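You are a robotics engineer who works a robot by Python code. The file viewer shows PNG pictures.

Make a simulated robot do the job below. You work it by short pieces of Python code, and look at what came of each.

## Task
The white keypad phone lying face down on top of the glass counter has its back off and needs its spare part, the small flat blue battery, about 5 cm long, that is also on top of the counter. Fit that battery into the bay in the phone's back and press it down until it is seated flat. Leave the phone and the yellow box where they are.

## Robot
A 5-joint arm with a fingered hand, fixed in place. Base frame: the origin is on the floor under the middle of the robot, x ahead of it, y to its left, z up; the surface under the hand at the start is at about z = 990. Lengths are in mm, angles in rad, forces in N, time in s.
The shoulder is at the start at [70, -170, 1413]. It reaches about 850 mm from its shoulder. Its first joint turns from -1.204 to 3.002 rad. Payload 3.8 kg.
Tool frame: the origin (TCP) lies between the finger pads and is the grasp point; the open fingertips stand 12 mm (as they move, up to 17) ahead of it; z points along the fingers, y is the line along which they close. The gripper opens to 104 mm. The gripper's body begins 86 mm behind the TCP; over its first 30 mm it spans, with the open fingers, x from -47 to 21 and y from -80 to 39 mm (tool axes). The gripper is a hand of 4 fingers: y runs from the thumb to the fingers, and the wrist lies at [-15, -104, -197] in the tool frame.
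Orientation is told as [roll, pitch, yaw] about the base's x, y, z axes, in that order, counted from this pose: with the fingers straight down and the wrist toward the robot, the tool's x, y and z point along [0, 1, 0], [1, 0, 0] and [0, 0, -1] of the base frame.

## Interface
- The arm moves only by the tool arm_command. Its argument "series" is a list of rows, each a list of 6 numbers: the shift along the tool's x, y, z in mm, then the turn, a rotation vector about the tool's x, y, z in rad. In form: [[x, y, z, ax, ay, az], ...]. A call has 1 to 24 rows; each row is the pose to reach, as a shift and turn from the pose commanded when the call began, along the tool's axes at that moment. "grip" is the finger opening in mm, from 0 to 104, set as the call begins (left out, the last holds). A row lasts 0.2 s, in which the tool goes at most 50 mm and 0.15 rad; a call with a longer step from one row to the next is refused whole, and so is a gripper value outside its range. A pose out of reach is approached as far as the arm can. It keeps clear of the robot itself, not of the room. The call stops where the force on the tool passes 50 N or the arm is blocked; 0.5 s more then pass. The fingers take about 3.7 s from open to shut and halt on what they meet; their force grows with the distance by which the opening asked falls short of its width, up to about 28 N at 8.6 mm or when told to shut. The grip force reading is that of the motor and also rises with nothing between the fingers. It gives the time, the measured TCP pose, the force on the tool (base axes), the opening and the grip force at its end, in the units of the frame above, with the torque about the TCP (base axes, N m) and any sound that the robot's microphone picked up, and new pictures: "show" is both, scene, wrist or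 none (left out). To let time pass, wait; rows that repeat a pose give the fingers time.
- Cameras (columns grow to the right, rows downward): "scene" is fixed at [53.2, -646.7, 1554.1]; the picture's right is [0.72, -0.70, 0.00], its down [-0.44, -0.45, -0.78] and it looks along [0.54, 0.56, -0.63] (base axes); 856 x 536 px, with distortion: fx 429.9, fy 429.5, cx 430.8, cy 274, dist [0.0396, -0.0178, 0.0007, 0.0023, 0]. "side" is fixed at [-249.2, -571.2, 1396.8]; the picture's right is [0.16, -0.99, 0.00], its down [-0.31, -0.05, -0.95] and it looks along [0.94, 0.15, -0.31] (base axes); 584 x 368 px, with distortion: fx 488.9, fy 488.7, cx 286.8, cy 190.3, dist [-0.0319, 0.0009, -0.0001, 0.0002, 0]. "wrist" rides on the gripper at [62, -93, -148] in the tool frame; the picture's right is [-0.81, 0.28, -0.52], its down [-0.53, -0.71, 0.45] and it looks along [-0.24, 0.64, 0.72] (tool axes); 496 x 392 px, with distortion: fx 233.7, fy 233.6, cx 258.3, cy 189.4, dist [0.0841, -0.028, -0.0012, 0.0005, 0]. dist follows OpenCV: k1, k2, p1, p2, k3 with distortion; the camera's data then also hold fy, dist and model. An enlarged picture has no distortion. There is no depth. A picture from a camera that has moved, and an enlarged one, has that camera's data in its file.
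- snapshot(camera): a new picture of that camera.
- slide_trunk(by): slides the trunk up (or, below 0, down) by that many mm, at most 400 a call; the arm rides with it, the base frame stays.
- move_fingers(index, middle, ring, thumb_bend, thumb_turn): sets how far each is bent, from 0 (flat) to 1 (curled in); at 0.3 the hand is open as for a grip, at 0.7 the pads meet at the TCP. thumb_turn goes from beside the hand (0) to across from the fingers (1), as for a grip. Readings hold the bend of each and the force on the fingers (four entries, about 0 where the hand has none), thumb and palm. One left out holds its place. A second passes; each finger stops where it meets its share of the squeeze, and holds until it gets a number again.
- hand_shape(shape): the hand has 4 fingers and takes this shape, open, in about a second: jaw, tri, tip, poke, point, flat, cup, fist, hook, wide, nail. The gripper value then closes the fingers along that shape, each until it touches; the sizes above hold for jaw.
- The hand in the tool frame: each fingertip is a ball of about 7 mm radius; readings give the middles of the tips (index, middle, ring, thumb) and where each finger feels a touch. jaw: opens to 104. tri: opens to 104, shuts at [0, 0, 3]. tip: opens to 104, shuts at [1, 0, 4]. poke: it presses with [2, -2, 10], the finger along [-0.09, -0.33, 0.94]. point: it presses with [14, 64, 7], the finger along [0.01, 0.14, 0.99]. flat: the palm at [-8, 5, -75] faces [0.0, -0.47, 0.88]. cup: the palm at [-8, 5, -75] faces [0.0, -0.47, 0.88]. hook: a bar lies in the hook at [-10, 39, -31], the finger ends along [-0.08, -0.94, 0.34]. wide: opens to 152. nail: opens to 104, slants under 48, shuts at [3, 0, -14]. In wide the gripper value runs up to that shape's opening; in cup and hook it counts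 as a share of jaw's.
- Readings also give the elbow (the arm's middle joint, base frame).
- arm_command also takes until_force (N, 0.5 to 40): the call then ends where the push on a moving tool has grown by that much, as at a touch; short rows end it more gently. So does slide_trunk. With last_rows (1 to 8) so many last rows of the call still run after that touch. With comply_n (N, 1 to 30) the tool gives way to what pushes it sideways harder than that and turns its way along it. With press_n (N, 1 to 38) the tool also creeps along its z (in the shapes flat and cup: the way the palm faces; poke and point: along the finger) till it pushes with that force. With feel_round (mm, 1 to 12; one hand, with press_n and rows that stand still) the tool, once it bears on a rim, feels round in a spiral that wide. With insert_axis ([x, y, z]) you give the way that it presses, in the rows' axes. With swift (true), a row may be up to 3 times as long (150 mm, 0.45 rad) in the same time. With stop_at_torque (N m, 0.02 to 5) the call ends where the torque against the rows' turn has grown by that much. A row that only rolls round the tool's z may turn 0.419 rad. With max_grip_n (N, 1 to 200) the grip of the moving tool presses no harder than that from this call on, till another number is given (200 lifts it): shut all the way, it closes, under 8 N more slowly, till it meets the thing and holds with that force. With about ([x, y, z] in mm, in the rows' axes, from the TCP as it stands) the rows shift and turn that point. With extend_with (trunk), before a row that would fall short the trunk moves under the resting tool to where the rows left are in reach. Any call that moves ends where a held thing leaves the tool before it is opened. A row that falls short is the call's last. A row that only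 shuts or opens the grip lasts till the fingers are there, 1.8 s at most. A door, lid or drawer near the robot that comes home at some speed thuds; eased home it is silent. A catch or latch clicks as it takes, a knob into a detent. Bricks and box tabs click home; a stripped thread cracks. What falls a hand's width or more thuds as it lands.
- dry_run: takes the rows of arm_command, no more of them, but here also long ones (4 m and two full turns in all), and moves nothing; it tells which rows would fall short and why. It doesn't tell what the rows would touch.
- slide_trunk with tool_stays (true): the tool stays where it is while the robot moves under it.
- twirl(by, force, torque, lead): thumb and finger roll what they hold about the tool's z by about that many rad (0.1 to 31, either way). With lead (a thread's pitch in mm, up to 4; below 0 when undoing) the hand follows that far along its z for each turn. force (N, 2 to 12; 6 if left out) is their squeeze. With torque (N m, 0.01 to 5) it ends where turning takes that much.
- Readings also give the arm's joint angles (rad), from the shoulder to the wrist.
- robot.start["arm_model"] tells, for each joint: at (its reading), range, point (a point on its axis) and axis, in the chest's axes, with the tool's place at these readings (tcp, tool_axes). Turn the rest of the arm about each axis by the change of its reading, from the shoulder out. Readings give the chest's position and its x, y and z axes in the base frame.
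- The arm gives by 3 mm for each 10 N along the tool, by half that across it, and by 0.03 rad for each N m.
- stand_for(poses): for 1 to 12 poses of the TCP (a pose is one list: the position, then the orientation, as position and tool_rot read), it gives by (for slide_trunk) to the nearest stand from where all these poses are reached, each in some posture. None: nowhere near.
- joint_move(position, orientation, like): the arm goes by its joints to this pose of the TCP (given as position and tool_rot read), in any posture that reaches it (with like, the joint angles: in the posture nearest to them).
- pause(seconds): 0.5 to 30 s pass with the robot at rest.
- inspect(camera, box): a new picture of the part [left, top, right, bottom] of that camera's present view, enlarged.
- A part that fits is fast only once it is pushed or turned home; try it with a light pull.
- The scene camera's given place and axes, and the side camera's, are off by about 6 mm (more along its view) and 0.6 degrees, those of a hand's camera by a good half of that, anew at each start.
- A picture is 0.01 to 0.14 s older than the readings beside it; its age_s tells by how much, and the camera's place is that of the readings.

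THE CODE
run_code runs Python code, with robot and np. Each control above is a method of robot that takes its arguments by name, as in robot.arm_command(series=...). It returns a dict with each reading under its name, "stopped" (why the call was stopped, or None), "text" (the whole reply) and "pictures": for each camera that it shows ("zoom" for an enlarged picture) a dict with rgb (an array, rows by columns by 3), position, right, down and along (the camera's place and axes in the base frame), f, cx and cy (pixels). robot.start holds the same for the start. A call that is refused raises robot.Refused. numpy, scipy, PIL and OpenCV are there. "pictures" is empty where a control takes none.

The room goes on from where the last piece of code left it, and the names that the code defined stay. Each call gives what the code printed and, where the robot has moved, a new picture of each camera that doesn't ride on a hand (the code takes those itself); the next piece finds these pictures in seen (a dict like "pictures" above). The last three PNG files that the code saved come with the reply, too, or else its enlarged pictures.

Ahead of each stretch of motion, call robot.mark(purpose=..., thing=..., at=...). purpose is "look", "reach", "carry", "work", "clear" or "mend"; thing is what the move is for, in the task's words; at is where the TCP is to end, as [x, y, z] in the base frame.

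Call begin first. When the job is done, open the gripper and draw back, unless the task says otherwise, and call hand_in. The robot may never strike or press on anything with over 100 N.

Request:
begin()

```text
The code runs in /workdir/runs/start0.
clock: 0.0
position: [575.7, -165.8, 1216.4]
tool_rot: [-0.003, -0.002, -0.004]
wrist_force: [0.8, 0.1, 0.5]
moment: [-0.02, 0.0, 0.0]
gripper_width: 103.8
grasp_force: 0.0
shape: jaw
bend: [0.3, 0.3, 0.3, 0.3, 0.97]
finger forces: [0.0, 0.0, 0.0, 0.0, 0.0, 0.1]
fingertips: [[6.3, 58.3, 2.5], [-10.8, 59.1, 4.4], [-28.2, 59.2, 0.6], [-0.4, -58.8, 2.5]]
joint angles: [0.714, 0.009, 0.0, 1.932, 0.0, -2.002, -0.003]
elbow: [314.2, -172.1, 1177.3]
trunk travel left (down, up): [-866.0, 74.0]
chest position: [-5.0, -7.7, 1415.2]
chest axes: [[1.0, -0.0004, 0.0035], [0.0004, 1.0, 0.0057], [-0.0035, -0.0057, 1.0]]
at 0 s; pictures: scene, side
```

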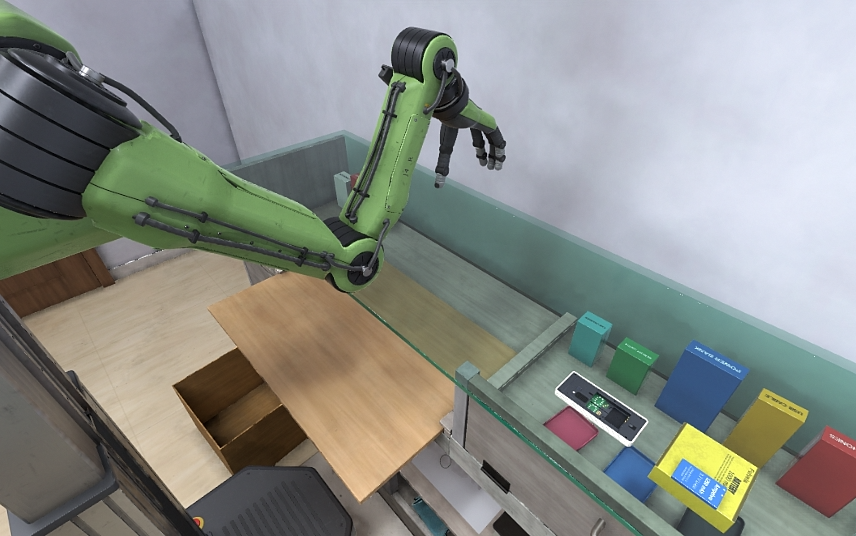

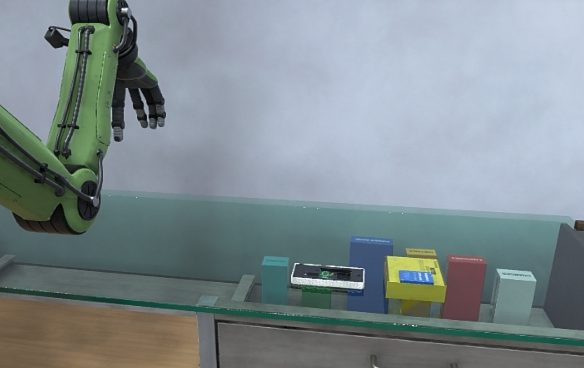

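```python
print(robot.start.keys())
print(robot.start['arm_model'])
from PIL import Image
def save(r,name,key='zoom'):
    p=r['pictures'][key]; Image.fromarray(p['rgb']).save(name); return p
z1=save(robot.inspect(camera='scene',box=[540,360,660,460]),'a.png')
z2=save(robot.inspect(camera='scene',box=[640,415,770,535]),'b.png')
z3=save(robot.inspect(camera='side',box=[280,230,460,320]),'c.png')
for z in (z1,z2,z3): print({k:(v if k!='rgb' else v.shape) for k,v in z.items()})
```

```text
dict_keys(['stopped', 'text', 'clock', 'position', 'tool_rot', 'wrist_force', 'moment', 'gripper_width', 'grasp_force', 'shape', 'bend', 'finger forces', 'fingertips', 'joint angles', 'elbow', 'trunk travel left (down, up)', 'chest position', 'chest axes', 'pictures', 'arm_model'])
{'at': [0.71419, 0.0082, 0.0, 1.93173, 0.0, -2.00207, -0.00332], 'range': [[-1.15192, 2.96706], [-0.40143, 2.56563], [0.0, 0.0], [0.03491, 2.51327], [0.0, 0.0], [-2.00713, 2.00713], [-3.00197, 3.00197]], 'point': [[75.0, -92.4, -1.0], [75.0, -161.5, -0.6], [141.4, -162.8, -77.8], [318.9, -165.7, -238.6], [388.3, -165.3, -173.1], [480.6, -163.8, -3.9], [513.5, -164.5, -48.0]], 'axis': [[0.0, -1.0, 0.0057], [-0.758, -0.0037, -0.6523], [0.0, 0.0, 0.0], [-0.0054, -0.9999, 0.012], [0.0, 0.0, 0.0], [-0.0054, -0.9999, 0.012], [0.5974, -0.0128, -0.8019]], 'slides': [False, False, False, False, False, False, False], 'tcp': [584.0, -151.8, -201.9], 'tool_axes': [[0.0027, 0.9999, -0.014], [1.0, -0.0028, -0.0055], [-0.0056, -0.0139, -0.9999]]}
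{'position': array([  53.2, -646.7, 1554.1]), 'right': array([ 0.718 , -0.6961,  0.    ]), 'down': array([-0.4378, -0.4516, -0.7775]), 'along': array([ 0.5412,  0.5582, -0.6289]), 'f': 2321.9, 'cx': -473.2, 'cy': -458.2, 'age_s': 0.098, 'rgb': (537, 856, 3)}
{'position': array([  53.2, -646.7, 1554.1]), 'right': array([ 0.718 , -0.6961,  0.    ]), 'down': array([-0.4378, -0.4516, -0.7775]), 'along': array([ 0.5412,  0.5582, -0.6289]), 'f': 1950.8, 'cx': -786.9, 'cy': -625.0, 'age_s': 0.098, 'rgb': (537, 856, 3)}
{'position': array([-249.2, -571.2, 1396.8]), 'right': array([ 0.1556, -0.9878,  0.    ]), 'down': array([-0.3085, -0.0486, -0.95  ]), 'along': array([ 0.9384,  0.1478, -0.3123]), 'f': 1576.7, 'cx': 22.0, 'cy': -88.6, 'age_s': 0.118, 'rgb': (372, 584, 3)}
at 0 s; pictures: a.png, b.png, c.png
```

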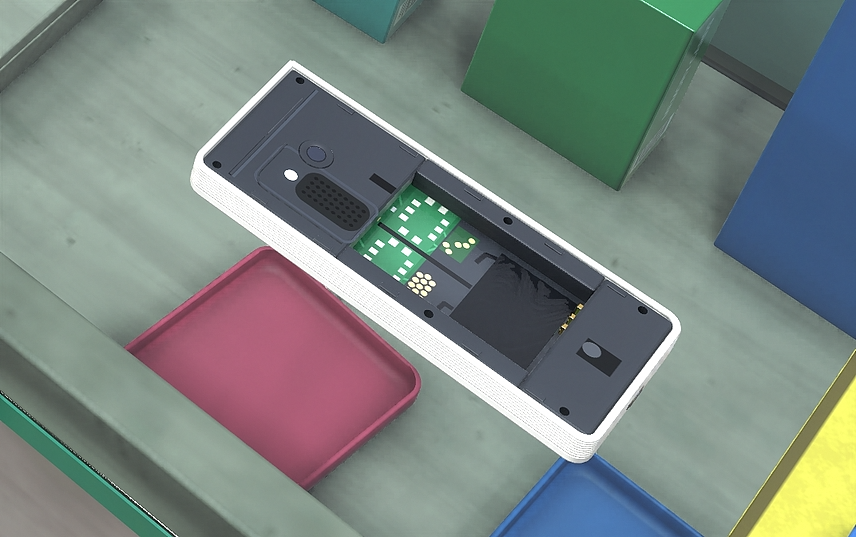

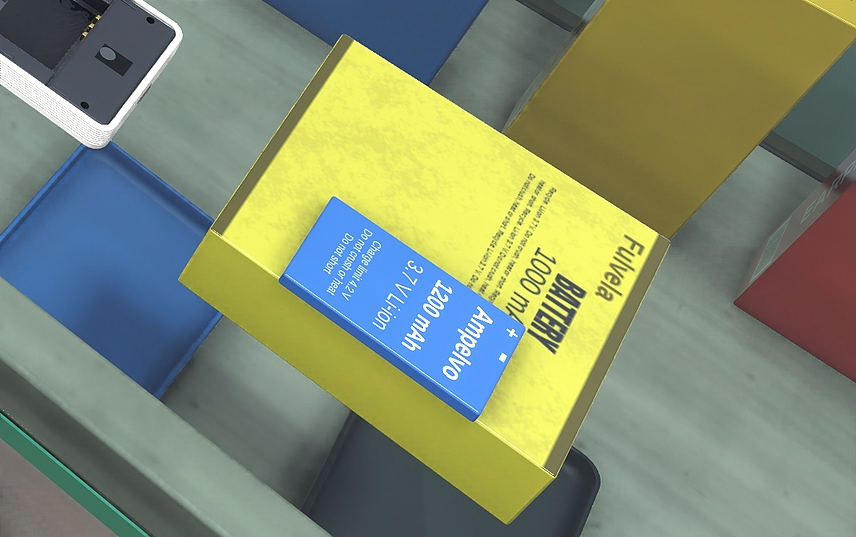

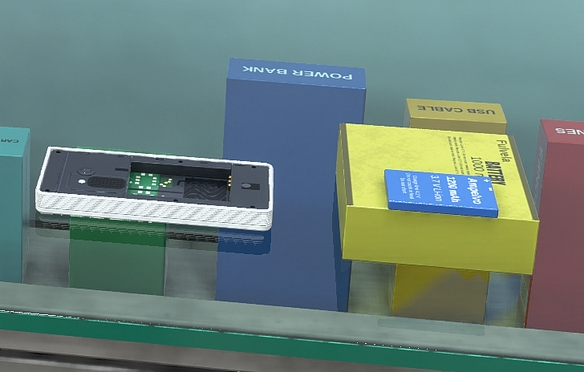

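```python
s1=save(robot.inspect(camera='side',box=[284,250,374,305]),'a.png')
s2=save(robot.inspect(camera='side',box=[372,250,462,307]),'b.png')
w=robot.snapshot(camera='wrist')
print(w['pictures'].keys())
w0=save(w,'c.png','wrist')
for z in (s1,s2,w0): print({k:(v if k!='rgb' else v.shape) for k,v in z.items()})
```

```text
dict_keys(['wrist'])
{'position': array([-249.2, -571.2, 1396.8]), 'right': array([ 0.1556, -0.9878,  0.    ]), 'down': array([-0.3085, -0.0486, -0.95  ]), 'along': array([ 0.9384,  0.1478, -0.3123]), 'f': 3162.2, 'cx': 18.3, 'cy': -379.3, 'age_s': 0.118, 'rgb': (372, 584, 3)}
{'position': array([-249.2, -571.2, 1396.8]), 'right': array([ 0.1556, -0.9878,  0.    ]), 'down': array([-0.3085, -0.0486, -0.95  ]), 'along': array([ 0.9384,  0.1478, -0.3123]), 'f': 3141.8, 'cx': -548.6, 'cy': -383.5, 'age_s': 0.118, 'rgb': (372, 584, 3)}
{'position': array([ 482.5, -104. , 1364.8]), 'right': array([ 0.2725, -0.8105,  0.5185]), 'down': array([-0.714 , -0.5316, -0.4556]), 'along': array([ 0.6449, -0.246 , -0.7236]), 'f': 233.7, 'cx': 258.3, 'cy': 189.4, 'fy': 233.6, 'dist': array([ 0.0841, -0.028 , -0.0012,  0.0005,  0.    ]), 'model': 'radial', 'age_s': 0.106, 'rgb': (392, 496, 3)}
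at 0 s; pictures: a.png, b.png, c.png
```

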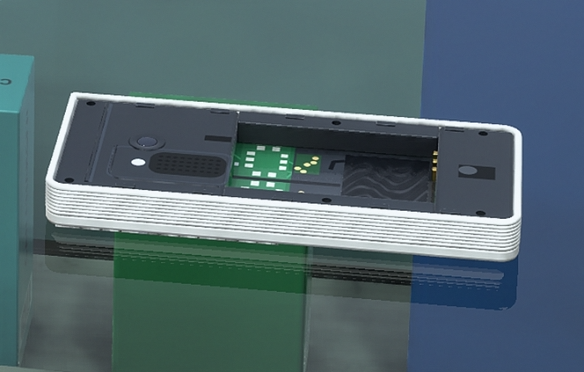

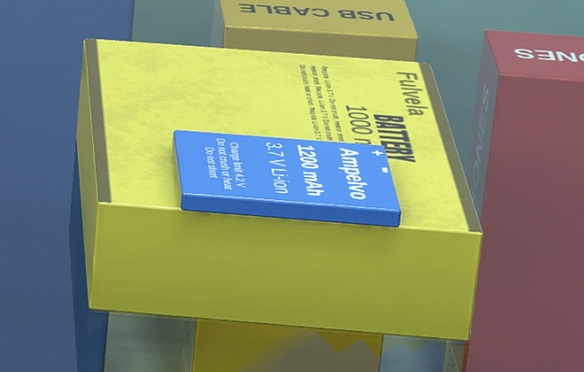

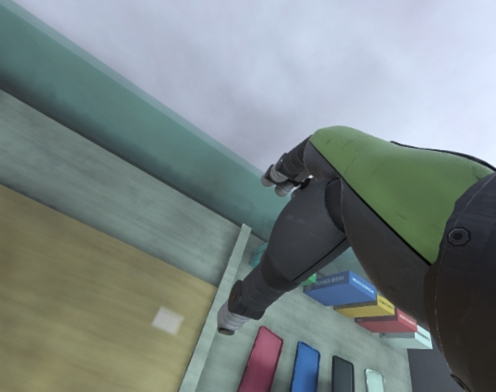

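```python
import cv2
def ray(p,u,v):
    if 'dist' in p:
        K=np.array([[p['f'],0,p['cx']],[0,p.get('fy',p['f']),p['cy']],[0,0,1]])
        x,y=cv2.undistortPoints(np.array([[[u,v]]],float),K,np.array(p['dist']))[0,0]
    else:
        x=(u-p['cx'])/p['f']; y=(v-p['cy'])/p['f']
    d=p['right']*x+p['down']*y+p['along']
    return np.array(p['position'],float),d/np.linalg.norm(d)
def tri(*obs):
    A=np.zeros((3,3));b=np.zeros(3);R=[]
    for p,u,v in obs:
        o,d=ray(p,u,v);M=np.eye(3)-np.outer(d,d);A+=M;b+=M@o;R.append((o,M))
    X=np.linalg.solve(A,b)
    return X,[float(np.linalg.norm(M@(X-o))) for o,M in R]
def onz(p,u,v,z):
    o,d=ray(p,u,v);return o+d*(z-o[2])/d[2]
def proj(p,X):
    X=np.atleast_2d(np.array(X,float))-p['position']
    c=np.stack([X@p['right'],X@p['down'],X@p['along']],1)
    K=np.array([[p['f'],0,p['cx']],[0,p.get('fy',p['f']),p['cy']],[0,0,1]])
    return cv2.projectPoints(c,np.zeros(3),np.zeros(3),K,np.array(p.get('dist',np.zeros(5)),float))[0][:,0]
np.set_printoptions(precision=3,suppress=True)
pts={'screwFL':((z1,300,80),(s1,91,103)),'screwNL':((z1,217,164),(s1,67,180)),'screwFM':((z1,508,220),(s1,336,122)),'screwNM':((z1,429,314),(s1,327,200)),'screwFR':((z1,642,310),(s1,483,133)),'screwNR':((z1,564,411),(s1,481,213)),
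'batFL':((z2,333,196),(s2,174,130)),'batNL':((z2,280,277),(s2,182,193)),'batNR':((z2,478,416),(s2,401,211)),'batFR':((z2,526,327),(s2,387,146)),
'boxFL':((z2,343,35),(s2,83,39)),'boxNL':((z2,211,230),(s2,85,203)),'boxNR':((z2,555,477),(s2,482,233)),'boxFR':((z2,669,238),(s2,429,63)),'boxNLb':((z2,179,279),(s2,89,308)),'boxNRb':((z2,507,524),(s2,470,339))}
for k,o in pts.items(): print(k,*tri(*o))
b1=save(robot.inspect(camera='scene',box=[665,450,735,515]),'a.png')
p1=save(robot.inspect(camera='scene',box=[575,385,640,435]),'b.png')
```

```text
screwFL [ 521.512 -481.814  999.539] [12.46510147866306, 12.465101478663057]
screwNL [ 478.662 -481.193  998.807] [12.331942982406567, 12.3319429824064]
screwFM [ 519.132 -548.713 1000.996] [12.49734798123471, 12.497347981234746]
screwNM [ 476.526 -548.677 1000.555] [12.130206305173859, 12.130206305173973]
screwFR [ 517.571 -587.885 1002.085] [12.464952214355245, 12.464952214355288]
screwNR [ 474.998 -587.729 1001.414] [12.02445840554359, 12.024458405543426]
batFL [ 480.403 -652.22  1025.851] [12.028624465647082, 12.028624465647312]
batNL [ 445.517 -651.757 1026.897] [11.800511898517675, 11.800511898517392]
batNR [ 445.605 -702.932 1026.975] [11.676046077253616, 11.676046077253641]
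batFR [ 479.1   -703.61  1026.891] [11.578499839030378, 11.578499839030131]
boxFL [ 539.246 -632.667 1021.033] [12.838571204243515, 12.838571204243637]
boxNL [ 451.111 -631.056 1018.898] [13.461495623086371, 13.461495623086241]
boxNR [ 447.677 -722.605 1021.833] [11.815389463372203, 11.815389463371918]
boxFR [ 537.788 -722.593 1022.608] [12.271476082623478, 12.271476082623398]
boxNLb [ 450.907 -632.37   990.233] [12.02876519076101, 12.028765190761074]
boxNRb [ 447.071 -722.515  993.268] [11.795024186857429, 11.795024186857308]
at 0 s; pictures: a.png, b.png
```

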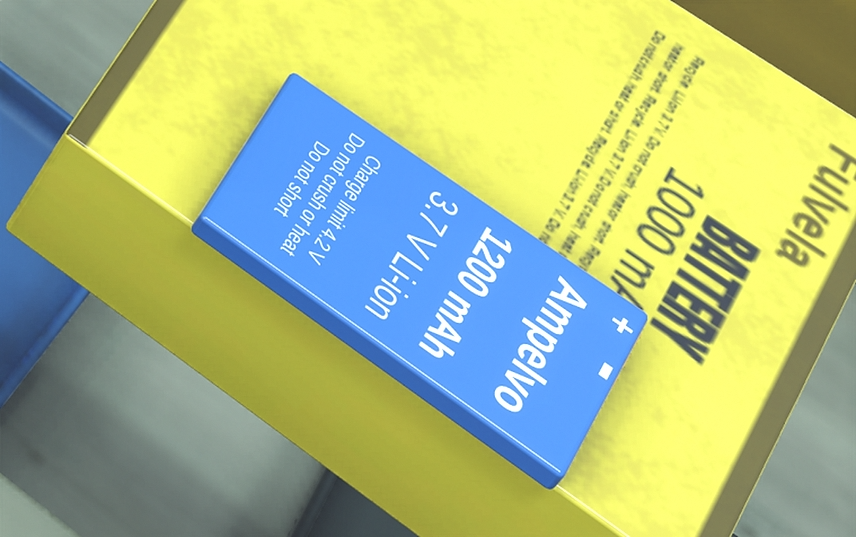

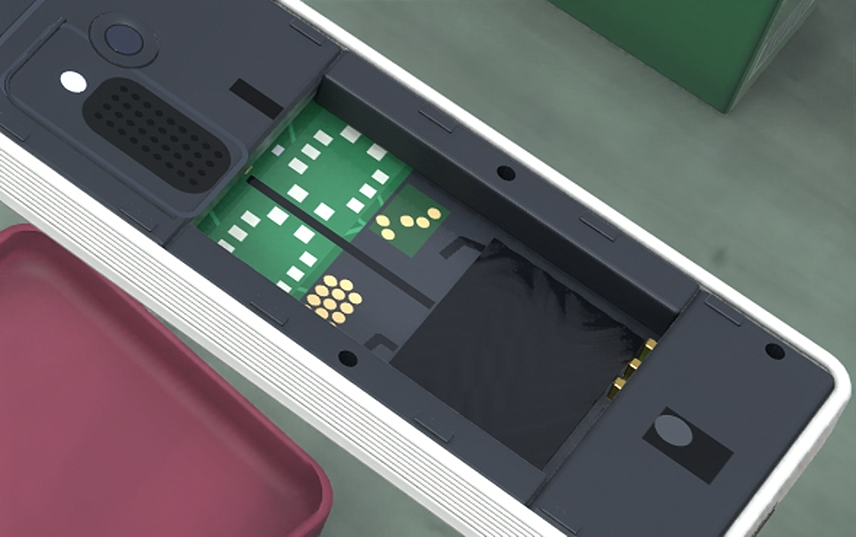

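```python
from scipy.spatial.transform import Rotation as Rot
from scipy.optimize import least_squares
R0=np.array([[0,1,0],[1,0,0],[0,0,-1.]]).T
def Rtool(rpy): return Rot.from_euler('xyz',rpy).as_matrix()@R0
def rpy_of(R): return Rot.from_matrix(R@R0.T).as_euler('xyz')
for yaw in (0,-0.4,-0.8,-1.2,-1.57,1.57):
    for P in ([462,-678,1035],[497,-552,1012]):
        r=robot.stand_for(poses=[P+[0,0,yaw]])
        print(yaw,P,r['text'])
```

```text
0 [462, -678, 1035] by: None
0 [497, -552, 1012] by: None
-0.4 [462, -678, 1035] by: None
-0.4 [497, -552, 1012] by: None
-0.8 [462, -678, 1035] by: None
-0.8 [497, -552, 1012] by: None
-1.2 [462, -678, 1035] by: None
-1.2 [497, -552, 1012] by: None
-1.57 [462, -678, 1035] by: None
-1.57 [497, -552, 1012] by: None
1.57 [462, -678, 1035] by: None
1.57 [497, -552, 1012] by: None
at 0 s; pictures: scene, side
```

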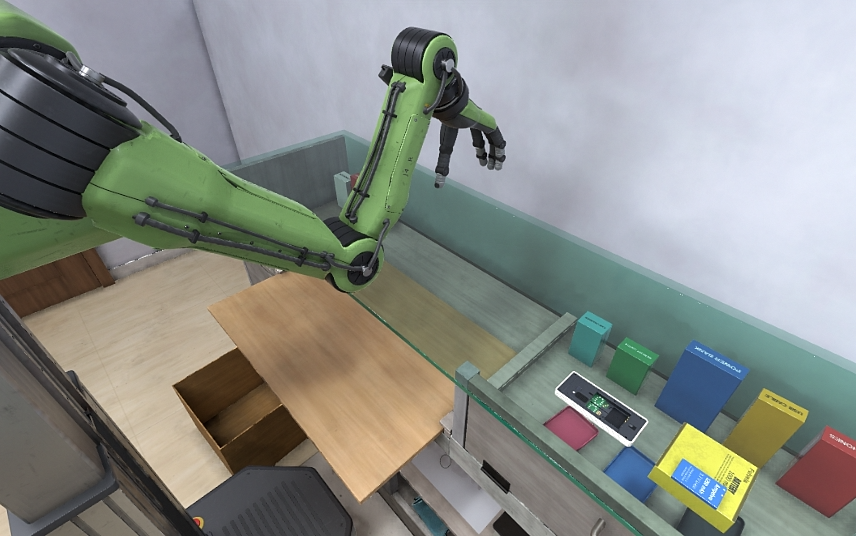

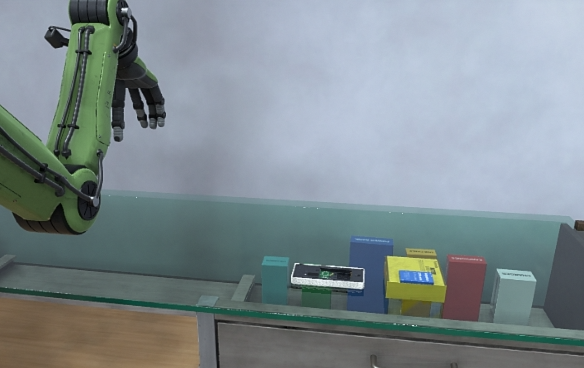

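```python
h1=save(robot.inspect(camera='scene',box=[415,110,525,195]),'a.png')
h2=save(robot.inspect(camera='side',box=[90,80,185,148]),'b.png')
h3=save(robot.inspect(camera='wrist',box=[190,130,380,350]),'c.png')
st=robot.start
T=np.array(st['position'])+np.array(st['fingertips'])@Rtool(st['tool_rot']).T
print(T)
for h in (h1,h2,h3): print(proj(h,T))
```

```text
[[ 634.03  -159.741 1213.998]
 [ 634.765 -176.849 1212.151]
 [ 634.788 -194.238 1216.003]
 [ 516.904 -165.972 1213.784]]
[[446.695 321.2  ]
 [492.167 344.408]
 [539.354 350.605]
 [174.501 457.809]]
[[352.451 269.372]
 [399.102 275.536]
 [444.601 266.302]
 [214.52  341.402]]
[[217.429  87.558]
 [241.407 105.575]
 [270.907 119.396]
 [147.853 328.257]]
at 0 s; pictures: a.png, b.png, c.png
```

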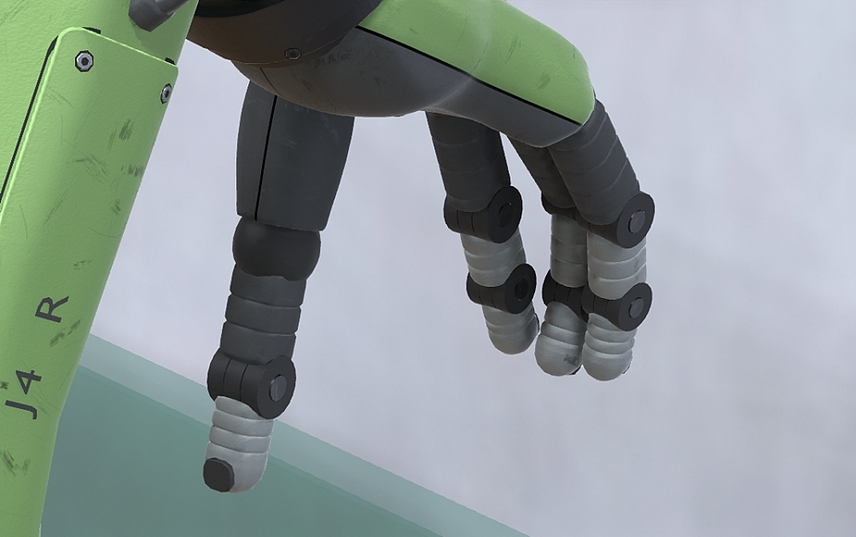

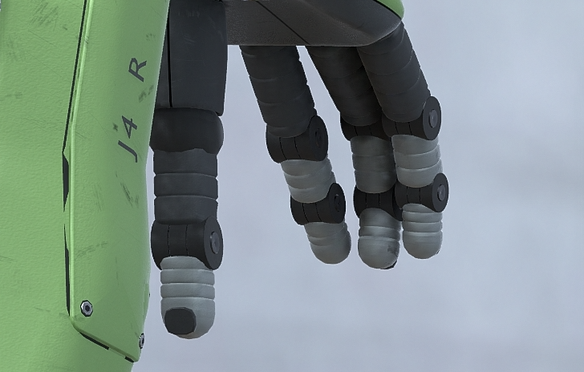

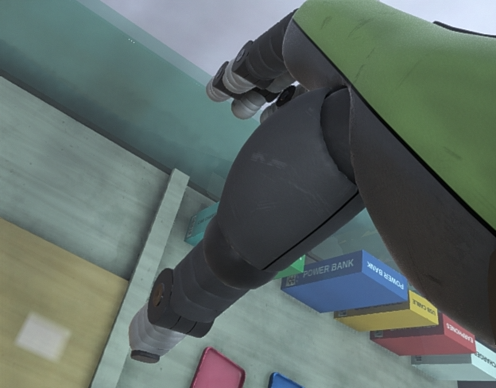

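```python
AM=st['arm_model']; q0=np.array(AM['at']); rng=np.array(AM['range']); AP=np.array(AM['point']); AX=np.array(AM['axis'])
CP0=np.array(st['chest position']); CA0=np.array(st['chest axes']).T
act=[0,1,3,5,6]
def fk(q,dz=0,CP=None,CA=None,full=False):
    CP=CP0 if CP is None else CP; CA=CA0 if CA is None else CA
    R=np.eye(3);t=np.zeros(3);pts=[]
    for i in range(7):
        pts.append(R@AP[i]+t)
        if i not in act: continue
        Ri=Rot.from_rotvec(AX[i]/np.linalg.norm(AX[i])*(q[i]-q0[i])).as_matrix()
        t=t+R@(AP[i]-Ri@AP[i]);R=R@Ri
    p=R@np.array(AM['tcp'])+t; Rt=R@np.array(AM['tool_axes']).T
    o=CP+np.array([0,0,dz])
    if full: return CA@p+o,CA@Rt,np.array(pts)@CA.T+o
    return CA@p+o,CA@Rt
p,R=fk(np.array(st['joint angles']));print(p,rpy_of(R))
def q7(x):
    q=np.zeros(7);q[act]=x[:5];return q
def ik_down(P,dz,x0):
    def f(x):
        p,R=fk(q7(x),dz);return np.r_[p-P,300*(R[:,2]-[0,0,-1])]
    s=least_squares(f,x0,bounds=(rng[act,0],rng[act,1]));return s
rs=np.random.default_rng(0)
for P in ([462,-678,1035],[497,-552,1012]):
    for dz in (74,30,0,-50,-100,-150,-200,-300):
        sols=[]
        for k in range(8):
            s=ik_down(np.array(P,float),dz,rs.uniform(rng[act,0],rng[act,1]))
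            if not any(np.allclose(s.x,t.x,atol=0.02) for t in sols): sols.append(s)
        sols.sort(key=lambda s:s.cost)
        for s in sols[:2]:
            if s.cost<500:
                p,R,pp=fk(q7(s.x),dz,full=True);print(P,dz,round(s.cost,2),s.x,rpy_of(R),pp[3])
```

```text
[ 579.621 -158.959 1214.457] [-0.009  0.002 -0.004]
[462, -678, 1035] 74 0.0 [ 0.607  0.755  0.613 -1.115  1.21 ] [-0.    -0.    -1.623] [ 235.118 -402.116 1301.853]
[462, -678, 1035] 30 0.0 [ 0.62   0.787  0.738 -1.316  1.279] [-0.   -0.   -1.74] [ 233.152 -409.782 1266.052]
[462, -678, 1035] 0 0.0 [ 0.64   0.808  0.803 -1.427  1.3  ] [-0.    -0.    -1.796] [ 233.649 -414.857 1243.605]
[462, -678, 1035] -50 0.0 [ 0.684  0.844  0.892 -1.578  1.295] [-0.    -0.    -1.849] [ 235.324 -423.101 1207.911]
[462, -678, 1035] -50 0.0 [-1.08   1.958  1.007  0.284  2.332] [-0.   -0.   -0.44] [ 196.949 -483.621 1398.235]
[462, -678, 1035] -100 0.0 [-0.965  1.927  0.886  0.587  2.051] [-0.    -0.    -0.153] [ 184.116 -487.424 1357.135]
[462, -678, 1035] -100 0.0 [ 0.737  0.88   0.969 -1.692  1.247] [-0.    -0.    -1.856] [ 237.167 -430.955 1173.646]
[462, -678, 1035] -150 0.0 [ 0.8    0.913  1.034 -1.776  1.158] [-0.    -0.    -1.819] [ 239.277 -438.097 1140.722]
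[462, -678, 1035] -150 0.0 [-0.917  1.949  0.748  0.846  1.921] [-0.    -0.     0.035] [ 187.347 -484.787 1316.746]
[462, -678, 1035] -200 0.0 [ 0.879  0.943  1.085 -1.833  1.032] [-0.    -0.    -1.743] [ 242.245 -444.061 1109.415]
[462, -678, 1035] -200 0.0 [-0.892  1.987  0.613  1.051  1.876] [-0.   -0.    0.14] [ 195.294 -479.79  1277.089]
[462, -678, 1035] -300 0.0 [-0.88   2.078  0.334  1.341  1.959] [-0.    -0.     0.151] [ 215.827 -466.017 1196.3  ]
[462, -678, 1035] -300 0.0 [ 1.104  0.974  1.117 -1.877  0.667] [-0.    -0.    -1.483] [ 253.37  -450.248 1054.54 ]
[497, -552, 1012] 74 0.0 [ 0.332  0.63   1.149 -1.275  1.184] [-0.    -0.    -1.333] [ 187.14  -369.482 1238.314]
[497, -552, 1012] 30 0.0 [ 0.367  0.659  1.244 -1.464  1.251] [-0.    -0.    -1.449] [ 193.906 -377.151 1204.043]
[497, -552, 1012] 0 0.0 [ 0.402  0.677  1.294 -1.579  1.28 ] [-0.    -0.    -1.517] [ 200.519 -381.977 1181.912]
[497, -552, 1012] 0 96.18 [-1.152  2.123  1.438 -0.195  2.533] [ 0.    -0.003 -0.47 ] [ 244.726 -458.253 1459.379]
[497, -552, 1012] -50 0.0 [ 0.468  0.706  1.36  -1.745  1.296] [-0.    -0.    -1.599] [ 212.816 -389.711 1146.86 ]
[497, -552, 1012] -50 0.0 [-1.005  2.038  1.392  0.03   2.222] [-0.    -0.    -0.223] [ 214.784 -472.404 1420.989]
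[497, -552, 1012] -100 0.0 [-0.882  1.99   1.249  0.45   1.837] [-0.    -0.     0.195] [ 195.409 -479.338 1379.053]
[497, -552, 1012] -100 0.0 [ 0.543  0.736  1.414 -1.877  1.27 ] [-0.    -0.    -1.639] [ 225.115 -397.248 1113.749]
[497, -552, 1012] -150 0.0 [-0.839  2.026  1.1    0.785  1.653] [-0.    -0.     0.478] [ 200.756 -474.176 1341.686]
[497, -552, 1012] -150 0.0 [ 0.624  0.765  1.459 -1.979  1.205] [-0.    -0.    -1.635] [ 236.937 -404.395 1082.398]
[497, -552, 1012] -200 0.0 [-0.812  2.076  0.971  1.035  1.564] [-0.    -0.     0.659] [ 209.482 -466.372 1305.502]
[497, -552, 1012] -300 0.0 [-0.754  2.17   0.75   1.374  1.554] [-0.    -0.     0.804] [ 222.521 -449.662 1233.214]
[497, -552, 1012] -300 420.89 [ 0.962  0.806  1.426 -2.007  0.698] [-0.015 -0.028 -1.291] [ 279.636 -414.271 1003.811]
at 0 s; pictures: none, as the robot has not moved
```

```python
from PIL import ImageDraw
def crop(p,box,s=4,pts=None,lines=None,gamma=1.0,step=20):
    a=p['rgb']
    if gamma!=1: a=(255*(a/255.)**gamma).astype(np.uint8)
    im=Image.fromarray(a).crop(box).resize((int((box[2]-box[0])*s),int((box[3]-box[1])*s)),Image.BICUBIC)
    d=ImageDraw.Draw(im)
    m=lambda u,v:((u-box[0]+.5)*s,(v-box[1]+.5)*s)
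    for u in range(-(-box[0]//step)*step,box[2],step):
        x=m(u,0)[0];d.line([x,0,x,8],fill='red');d.text((x+2,8),str(u),fill='red')
    for v in range(-(-box[1]//step)*step,box[3],step):
        y=m(0,v)[1];d.line([0,y,8,y],fill='red');d.text((10,y-5),str(v),fill='red')
    if pts is not None:
        for u,v in pts:
            x,y=m(u,v);d.line([x-4,y,x+4,y],fill='red');d.line([x,y-4,x,y+4],fill='red')
    for L in (lines or []):
        d.line([m(*q) for q in L],fill=(255,60,0))
    return im
crop(p1,(130,20,430,280),3,gamma=0.6).save('a.png')
crop(p1,(480,250,780,537),3,gamma=0.6).save('b.png')
crop(s1,(210,90,470,230),4,gamma=0.6).save('c.png')
```

```text
at 0 s; pictures: a.png, b.png, c.png
```

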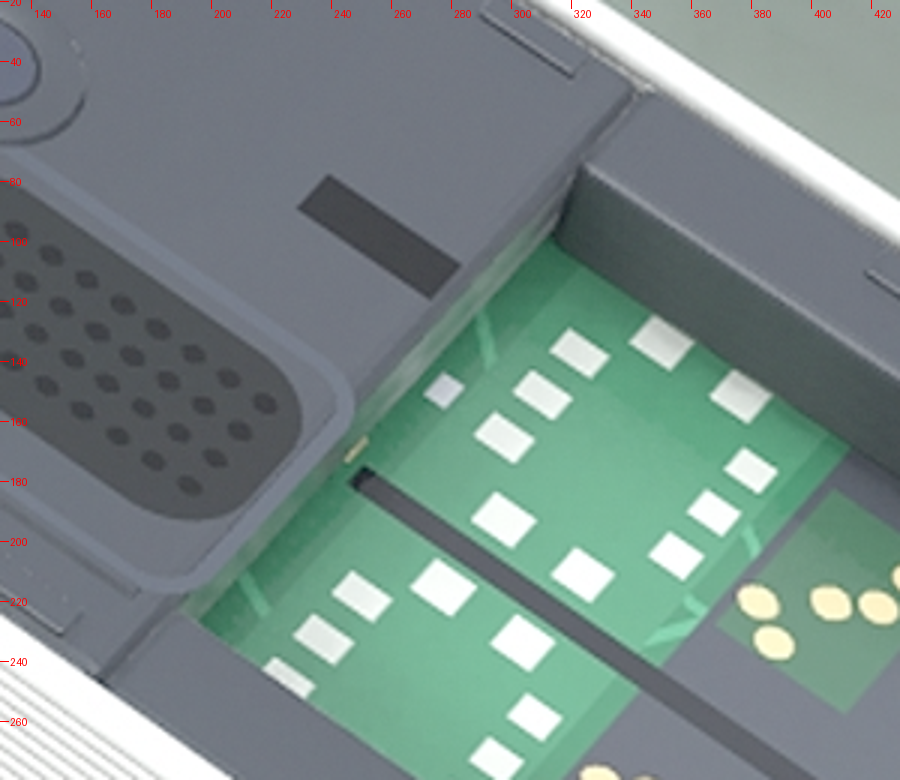

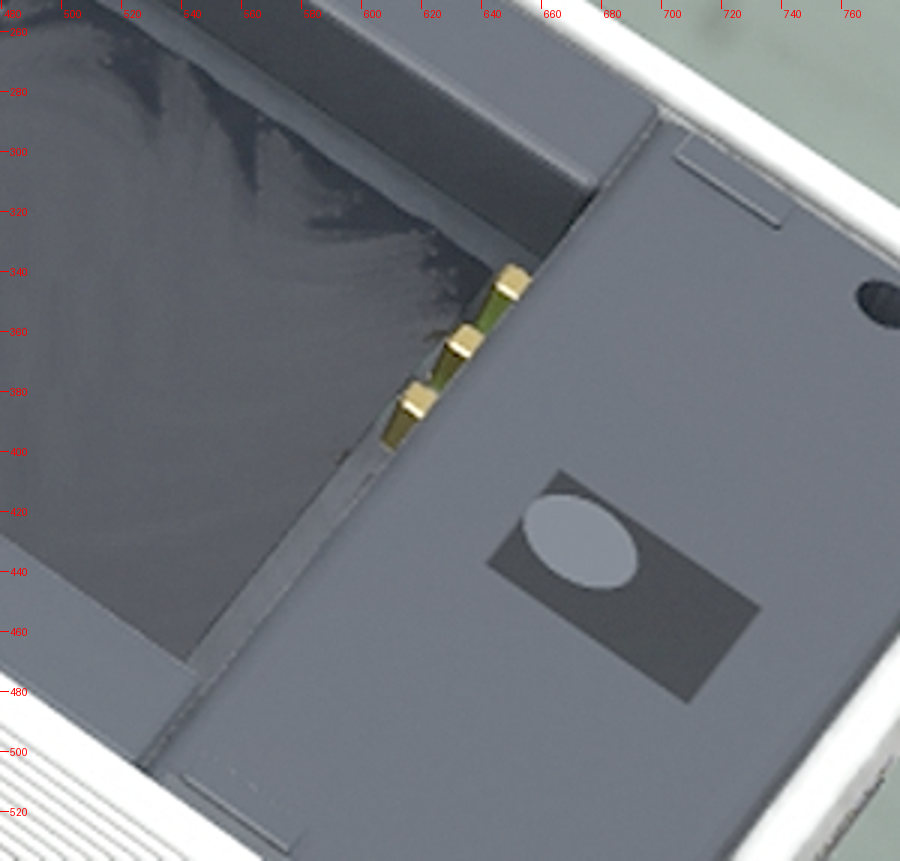

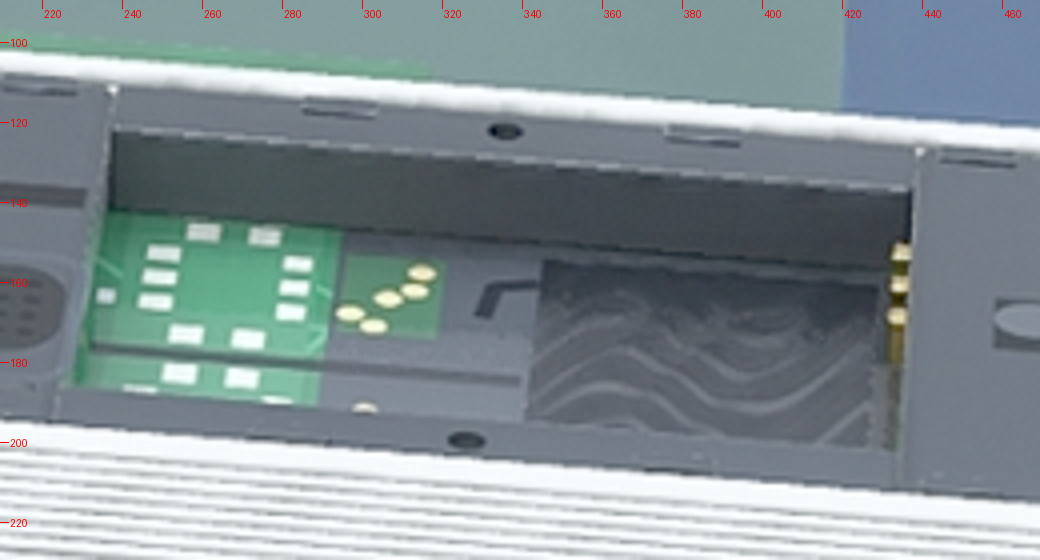

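```python
for z in (z1,z2,b1,p1,h1): z['cam']='scene'
for z in (z3,s1,s2,h2): z['cam']='side'
for z in (w0,h3): z['cam']='wrist'
CAL={'scene':np.zeros(6),'side':np.zeros(6),'wrist':np.zeros(6)}
def cal(p,C=None):
    c=(C or CAL)[p['cam']]
    M=np.stack([p['right'],p['down'],p['along']],1)
    M2=M@Rot.from_rotvec(c[3:]).as_matrix()
    q=dict(p);q['position']=p['position']+M@c[:3];q['right'],q['down'],q['along']=M2.T
    return q
pts.update({'bayFL':((p1,323.5,75.5),(s1,237.5,121.5)),'bayNL':((p1,192.5,224),(s1,225,185.5)),'bayFR':((p1,678,313),(s1,437,136.5)),'bayNR':((p1,546,476),(s1,434.5,203)),'bayFLb':((p1,314,99),(s1,237,141.5))})
pts.pop('boxNL',None)
known=[(h1,T,np.array([(513,330),(559,352),(607,356),(236,462)])),(h2,T,np.array([(330,243),(378,248),(422,239),(188,312)]))]
def bundle(verbose=True):
    names=list(pts)
    X0=np.array([tri(*[(cal(p),u,v) for p,u,v in pts[k]])[0] for k in names])
    def unpack(x): return {'scene':x[:6],'side':x[6:12],'wrist':x[12:18]},dict(zip(names,x[18:].reshape(-1,3)))
    def f(x):
        C,X=unpack(x);r=[]
        for k,s in (('scene',1),('side',1),('wrist',.6)): r+=list(C[k]/(s*np.array([5,5,8,.009,.009,.009])))
        cache={}
        def cc(p):
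            if id(p) not in cache: cache[id(p)]=cal(p,C)
            return cache[id(p)]
        for p,P,uv in known:
            d=np.linalg.norm(P-p['position'],axis=1)[:,None]
            r+=list(((proj(cc(p),P)-uv)*d/p['f']/0.8).ravel())
        for k in names:
            for p,u,v in pts[k]:
                d=np.linalg.norm(X[k]-p['position'])
                r+=list((proj(cc(p),X[k])[0]-[u,v])*d/p['f']/0.3)
        for grp in ('screw','bat'):
            zz=np.array([X[k][2] for k in names if k.startswith(grp)]);r+=list((zz-zz.mean())/0.1)
        r+=[(X['boxNLb'][2]-990)/4,(X['boxNRb'][2]-990)/4]
        return np.array(r)
    s=least_squares(f,np.r_[CAL['scene'],CAL['side'],CAL['wrist'],X0.ravel()],x_scale='jac')
    C,X=unpack(s.x);CAL.update(C)
    if verbose:
        print(s.cost,C)
        for k in X: print(k,X[k])
    return X
X=bundle()
for g in ('bay','bat'):
    print(g,[round(np.linalg.norm(X[g+a]-X[g+b]),2) for a,b in (('FL','FR'),('NL','NR'),('FL','NL'),('FR','NR'))])
crop(b1,(170,50,370,270),4).save('a.png')
crop(b1,(480,280,680,510),4).save('b.png')
crop(s2,(160,115,420,240),4).save('c.png')
```

```text
14.514714038348462 {'scene': array([-6.704, -0.057,  7.659,  0.004, -0.013, -0.007]), 'side': array([ 4.499,  2.548,  4.209, -0.006,  0.003, -0.005]), 'wrist': array([-0., -0., -0.,  0., -0., -0.])}
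screwFL [ 511.755 -478.272 1001.313]
screwNL [ 468.924 -478.135 1001.298]
screwFM [ 511.581 -543.938 1001.312]
screwNM [ 469.127 -544.229 1001.308]
screwFR [ 511.564 -582.555 1001.316]
screwNR [ 468.809 -582.695 1001.308]
batFL [ 476.017 -646.514 1024.283]
batNL [ 442.413 -646.351 1024.319]
batNR [ 443.096 -697.202 1024.288]
batFR [ 476.294 -697.499 1024.28 ]
boxFL [ 534.674 -626.845 1019.03 ]
boxNR [ 445.972 -716.93  1018.53 ]
boxFR [ 536.522 -716.358 1018.52 ]
boxNLb [ 446.298 -627.058  989.291]
boxNRb [ 445.214 -716.766  990.243]
bayFL [ 507.432 -518.188 1001.425]
bayNL [ 472.92  -518.315 1000.928]
bayFR [ 507.688 -570.789 1001.374]
bayNR [ 472.341 -570.874 1001.158]
bayFLb [ 507.944 -518.077  995.27 ]
bay [np.float64(52.6), np.float64(52.56), np.float64(34.52), np.float64(35.35)]
bat [np.float64(50.99), np.float64(50.86), np.float64(33.6), np.float64(33.2)]
at 0 s; pictures: a.png, b.png, c.png
```

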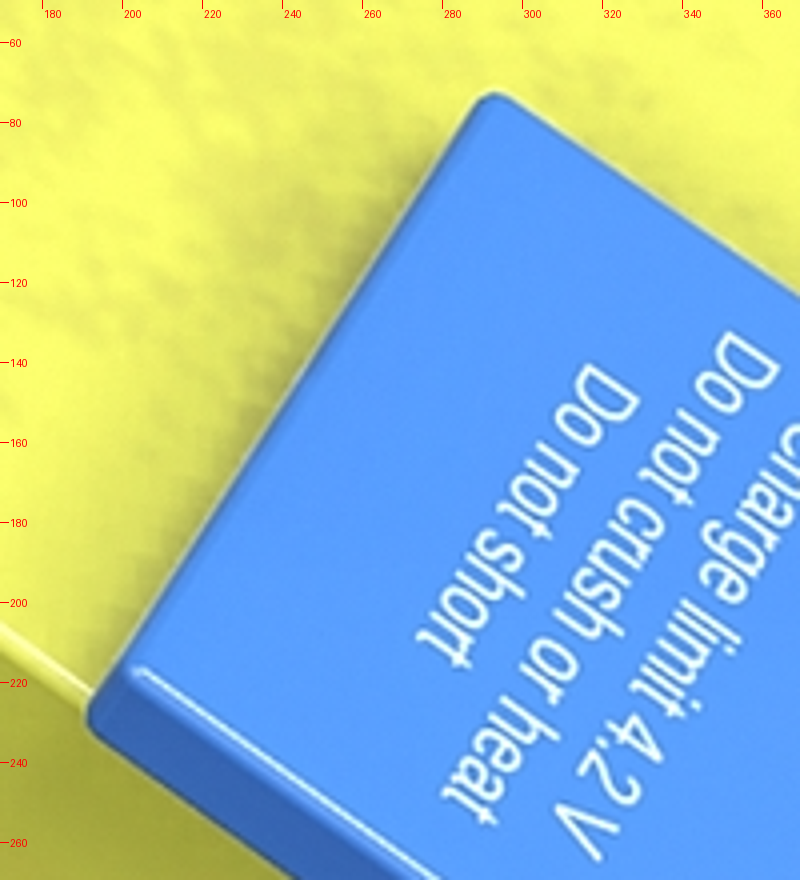

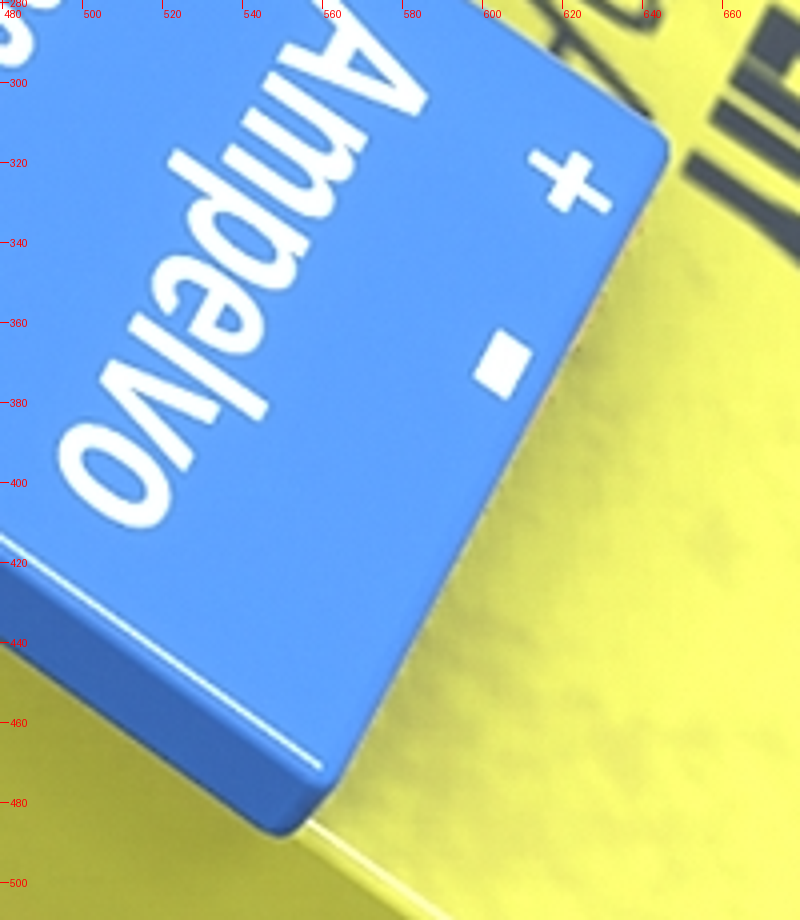

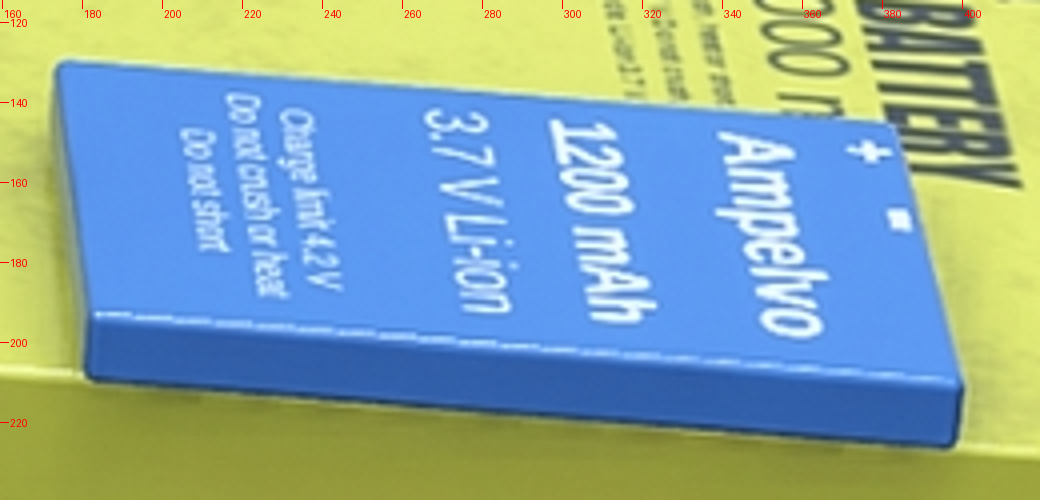

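```python
def ik_y(P,ydir,dz,x0=(0.6,0.75,0.8,-1.3,1.2)):
    def f(x):
        p,R=fk(q7(x),dz);return np.r_[p-P,300*(R[:,1]-ydir)]
    return least_squares(f,x0,bounds=(rng[act,0],rng[act,1]))
off=fk(np.array(st['joint angles']))[0]-st['position']
for P in ([459.5,-672,1080],[459.5,-672,1050],[459.5,-672,1034],[490,-544.5,1050],[490,-544.5,1016]):
    for dz in (74,50,25,0,-25,-50):
        s=ik_y(np.array(P,float),np.array([0,-1,0]),dz)
        p,R,pp=fk(q7(s.x),dz,full=True);print(P,dz,round(s.cost,2),s.x,'z',R[:,2],pp[3])
for P in ([459.5,-672,1034],[490,-544.5,1016]):
    for yaw in (-1.5,-1.55,-1.6,-1.65,-1.7,-1.75,-1.8):
        print(P,yaw,robot.stand_for(poses=[P+[0,0,yaw]])['text'])
```

```text
[459.5, -672, 1080] 74 0.0 [ 0.606  0.785  0.771 -1.323  1.088] z [-0.11   0.    -0.994] [ 231.019 -409.236 1307.39 ]
[459.5, -672, 1080] 50 0.0 [ 0.621  0.802  0.824 -1.402  1.056] z [-0.133  0.    -0.991] [ 231.305 -413.366 1289.278]
[459.5, -672, 1080] 25 0.0 [ 0.641  0.82   0.872 -1.476  1.023] z [-0.15   0.    -0.989] [ 231.966 -417.581 1270.96 ]
[459.5, -672, 1080] 0 0.0 [ 0.663  0.838  0.916 -1.543  0.992] z [-0.162  0.    -0.987] [ 232.921 -421.685 1253.157]
[459.5, -672, 1080] -25 0.0 [ 0.688  0.856  0.956 -1.604  0.963] z [-0.168  0.    -0.986] [ 234.114 -425.654 1235.835]
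[459.5, -672, 1080] -50 0.0 [ 0.717  0.873  0.991 -1.658  0.935] z [-0.169  0.    -0.986] [ 235.501 -429.461 1218.969]
[459.5, -672, 1050] 74 0.0 [ 0.592  0.763  0.696 -1.21   1.131] z [-0.072  0.    -0.997] [ 231.3   -403.988 1300.859]
[459.5, -672, 1050] 50 0.0 [ 0.603  0.78   0.757 -1.302  1.096] z [-0.103  0.    -0.995] [ 231.012 -408.193 1282.005]
[459.5, -672, 1050] 25 0.0 [ 0.618  0.798  0.813 -1.386  1.062] z [-0.128  0.    -0.992] [ 231.215 -412.511 1263.007]
[459.5, -672, 1050] 0 0.0 [ 0.637  0.816  0.863 -1.462  1.03 ] z [-0.147  0.    -0.989] [ 231.808 -416.746 1244.582]
[459.5, -672, 1050] -25 0.0 [ 0.658  0.834  0.908 -1.53   0.999] z [-0.16   0.    -0.987] [ 232.709 -420.874 1226.678]
[459.5, -672, 1050] -50 0.0 [ 0.683  0.852  0.948 -1.592  0.969] z [-0.167  0.    -0.986] [ 233.858 -424.872 1209.262]
[459.5, -672, 1034] 74 0.0 [ 0.587  0.752  0.65  -1.143  1.154] z [-0.046  0.    -0.999] [ 231.841 -401.16  1297.824]
[459.5, -672, 1034] 50 0.0 [ 0.595  0.769  0.717 -1.242  1.119] z [-0.083  0.    -0.997] [ 231.142 -405.395 1278.501]
[459.5, -672, 1034] 25 0.0 [ 0.608  0.787  0.778 -1.333  1.084] z [-0.113  0.    -0.994] [ 231.033 -409.756 1259.096]
[459.5, -672, 1034] 0 0.0 [ 0.624  0.805  0.832 -1.415  1.051] z [-0.136  0.    -0.991] [ 231.388 -414.046 1240.311]
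[459.5, -672, 1034] -25 0.0 [ 0.644  0.823  0.88  -1.488  1.018] z [-0.153  0.    -0.988] [ 232.101 -418.245 1222.078]
[459.5, -672, 1034] -50 0.0 [ 0.667  0.841  0.923 -1.553  0.988] z [-0.163  0.    -0.987] [ 233.097 -422.33  1204.354]
[490, -544.5, 1050] 74 0.0 [ 0.311  0.658  1.305 -1.485  1.433] z [ 0.085  0.    -0.996] [ 180.311 -376.973 1241.342]
[490, -544.5, 1050] 50 0.0 [ 0.353  0.67   1.33  -1.58   1.377] z [ 0.038  0.    -0.999] [ 189.638 -380.171 1224.512]
[490, -544.5, 1050] 25 0.0 [ 0.393  0.684  1.358 -1.666  1.327] z [ 0.002  0.    -1.   ] [ 197.975 -383.783 1207.157]
[490, -544.5, 1050] 0 0.0 [ 0.432  0.698  1.385 -1.743  1.284] z [-0.024  0.    -1.   ] [ 205.498 -387.53  1190.07 ]
[490, -544.5, 1050] -25 0.0 [ 0.47   0.713  1.411 -1.813  1.244] z [-0.042  0.    -0.999] [ 212.502 -391.324 1173.304]
[490, -544.5, 1050] -50 0.0 [ 0.509  0.727  1.436 -1.875  1.208] z [-0.054  0.    -0.999] [ 219.149 -395.103 1156.897]
[490, -544.5, 1016] 74 0.0 [ 0.234  0.646  1.279 -1.313  1.545] z [ 0.19   0.    -0.982] [ 161.561 -373.72  1231.153]
[490, -544.5, 1016] 50 0.0 [ 0.292  0.654  1.296 -1.441  1.46 ] z [ 0.109  0.    -0.994] [ 175.779 -375.784 1214.374]
[490, -544.5, 1016] 25 0.0 [ 0.338  0.665  1.321 -1.546  1.397] z [ 0.054  0.    -0.999] [ 186.338 -378.929 1196.809]
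[490, -544.5, 1016] 0 0.0 [ 0.379  0.679  1.348 -1.637  1.344] z [ 0.014  0.    -1.   ] [ 195.089 -382.461 1179.378]
[490, -544.5, 1016] -25 0.0 [ 0.418  0.693  1.375 -1.717  1.299] z [-0.016  0.    -1.   ] [ 202.861 -386.172 1162.187]
[490, -544.5, 1016] -50 0.0 [ 0.456  0.707  1.402 -1.789  1.258] z [-0.037  0.    -0.999] [ 210.029 -389.957 1145.3  ]
[459.5, -672, 1034] -1.5 by: -300.0
[459.5, -672, 1034] -1.55 by: None
[459.5, -672, 1034] -1.6 by: None
[459.5, -672, 1034] -1.65 by: None
[459.5, -672, 1034] -1.7 by: None
[459.5, -672, 1034] -1.75 by: None
[459.5, -672, 1034] -1.8 by: None
[490, -544.5, 1016] -1.5 by: None
[490, -544.5, 1016] -1.55 by: 0.0
[490, -544.5, 1016] -1.6 by: None
[490, -544.5, 1016] -1.65 by: -100.0
[490, -544.5, 1016] -1.7 by: -100.0
[490, -544.5, 1016] -1.75 by: None
[490, -544.5, 1016] -1.8 by: None
at 0 s; pictures: scene, side
```

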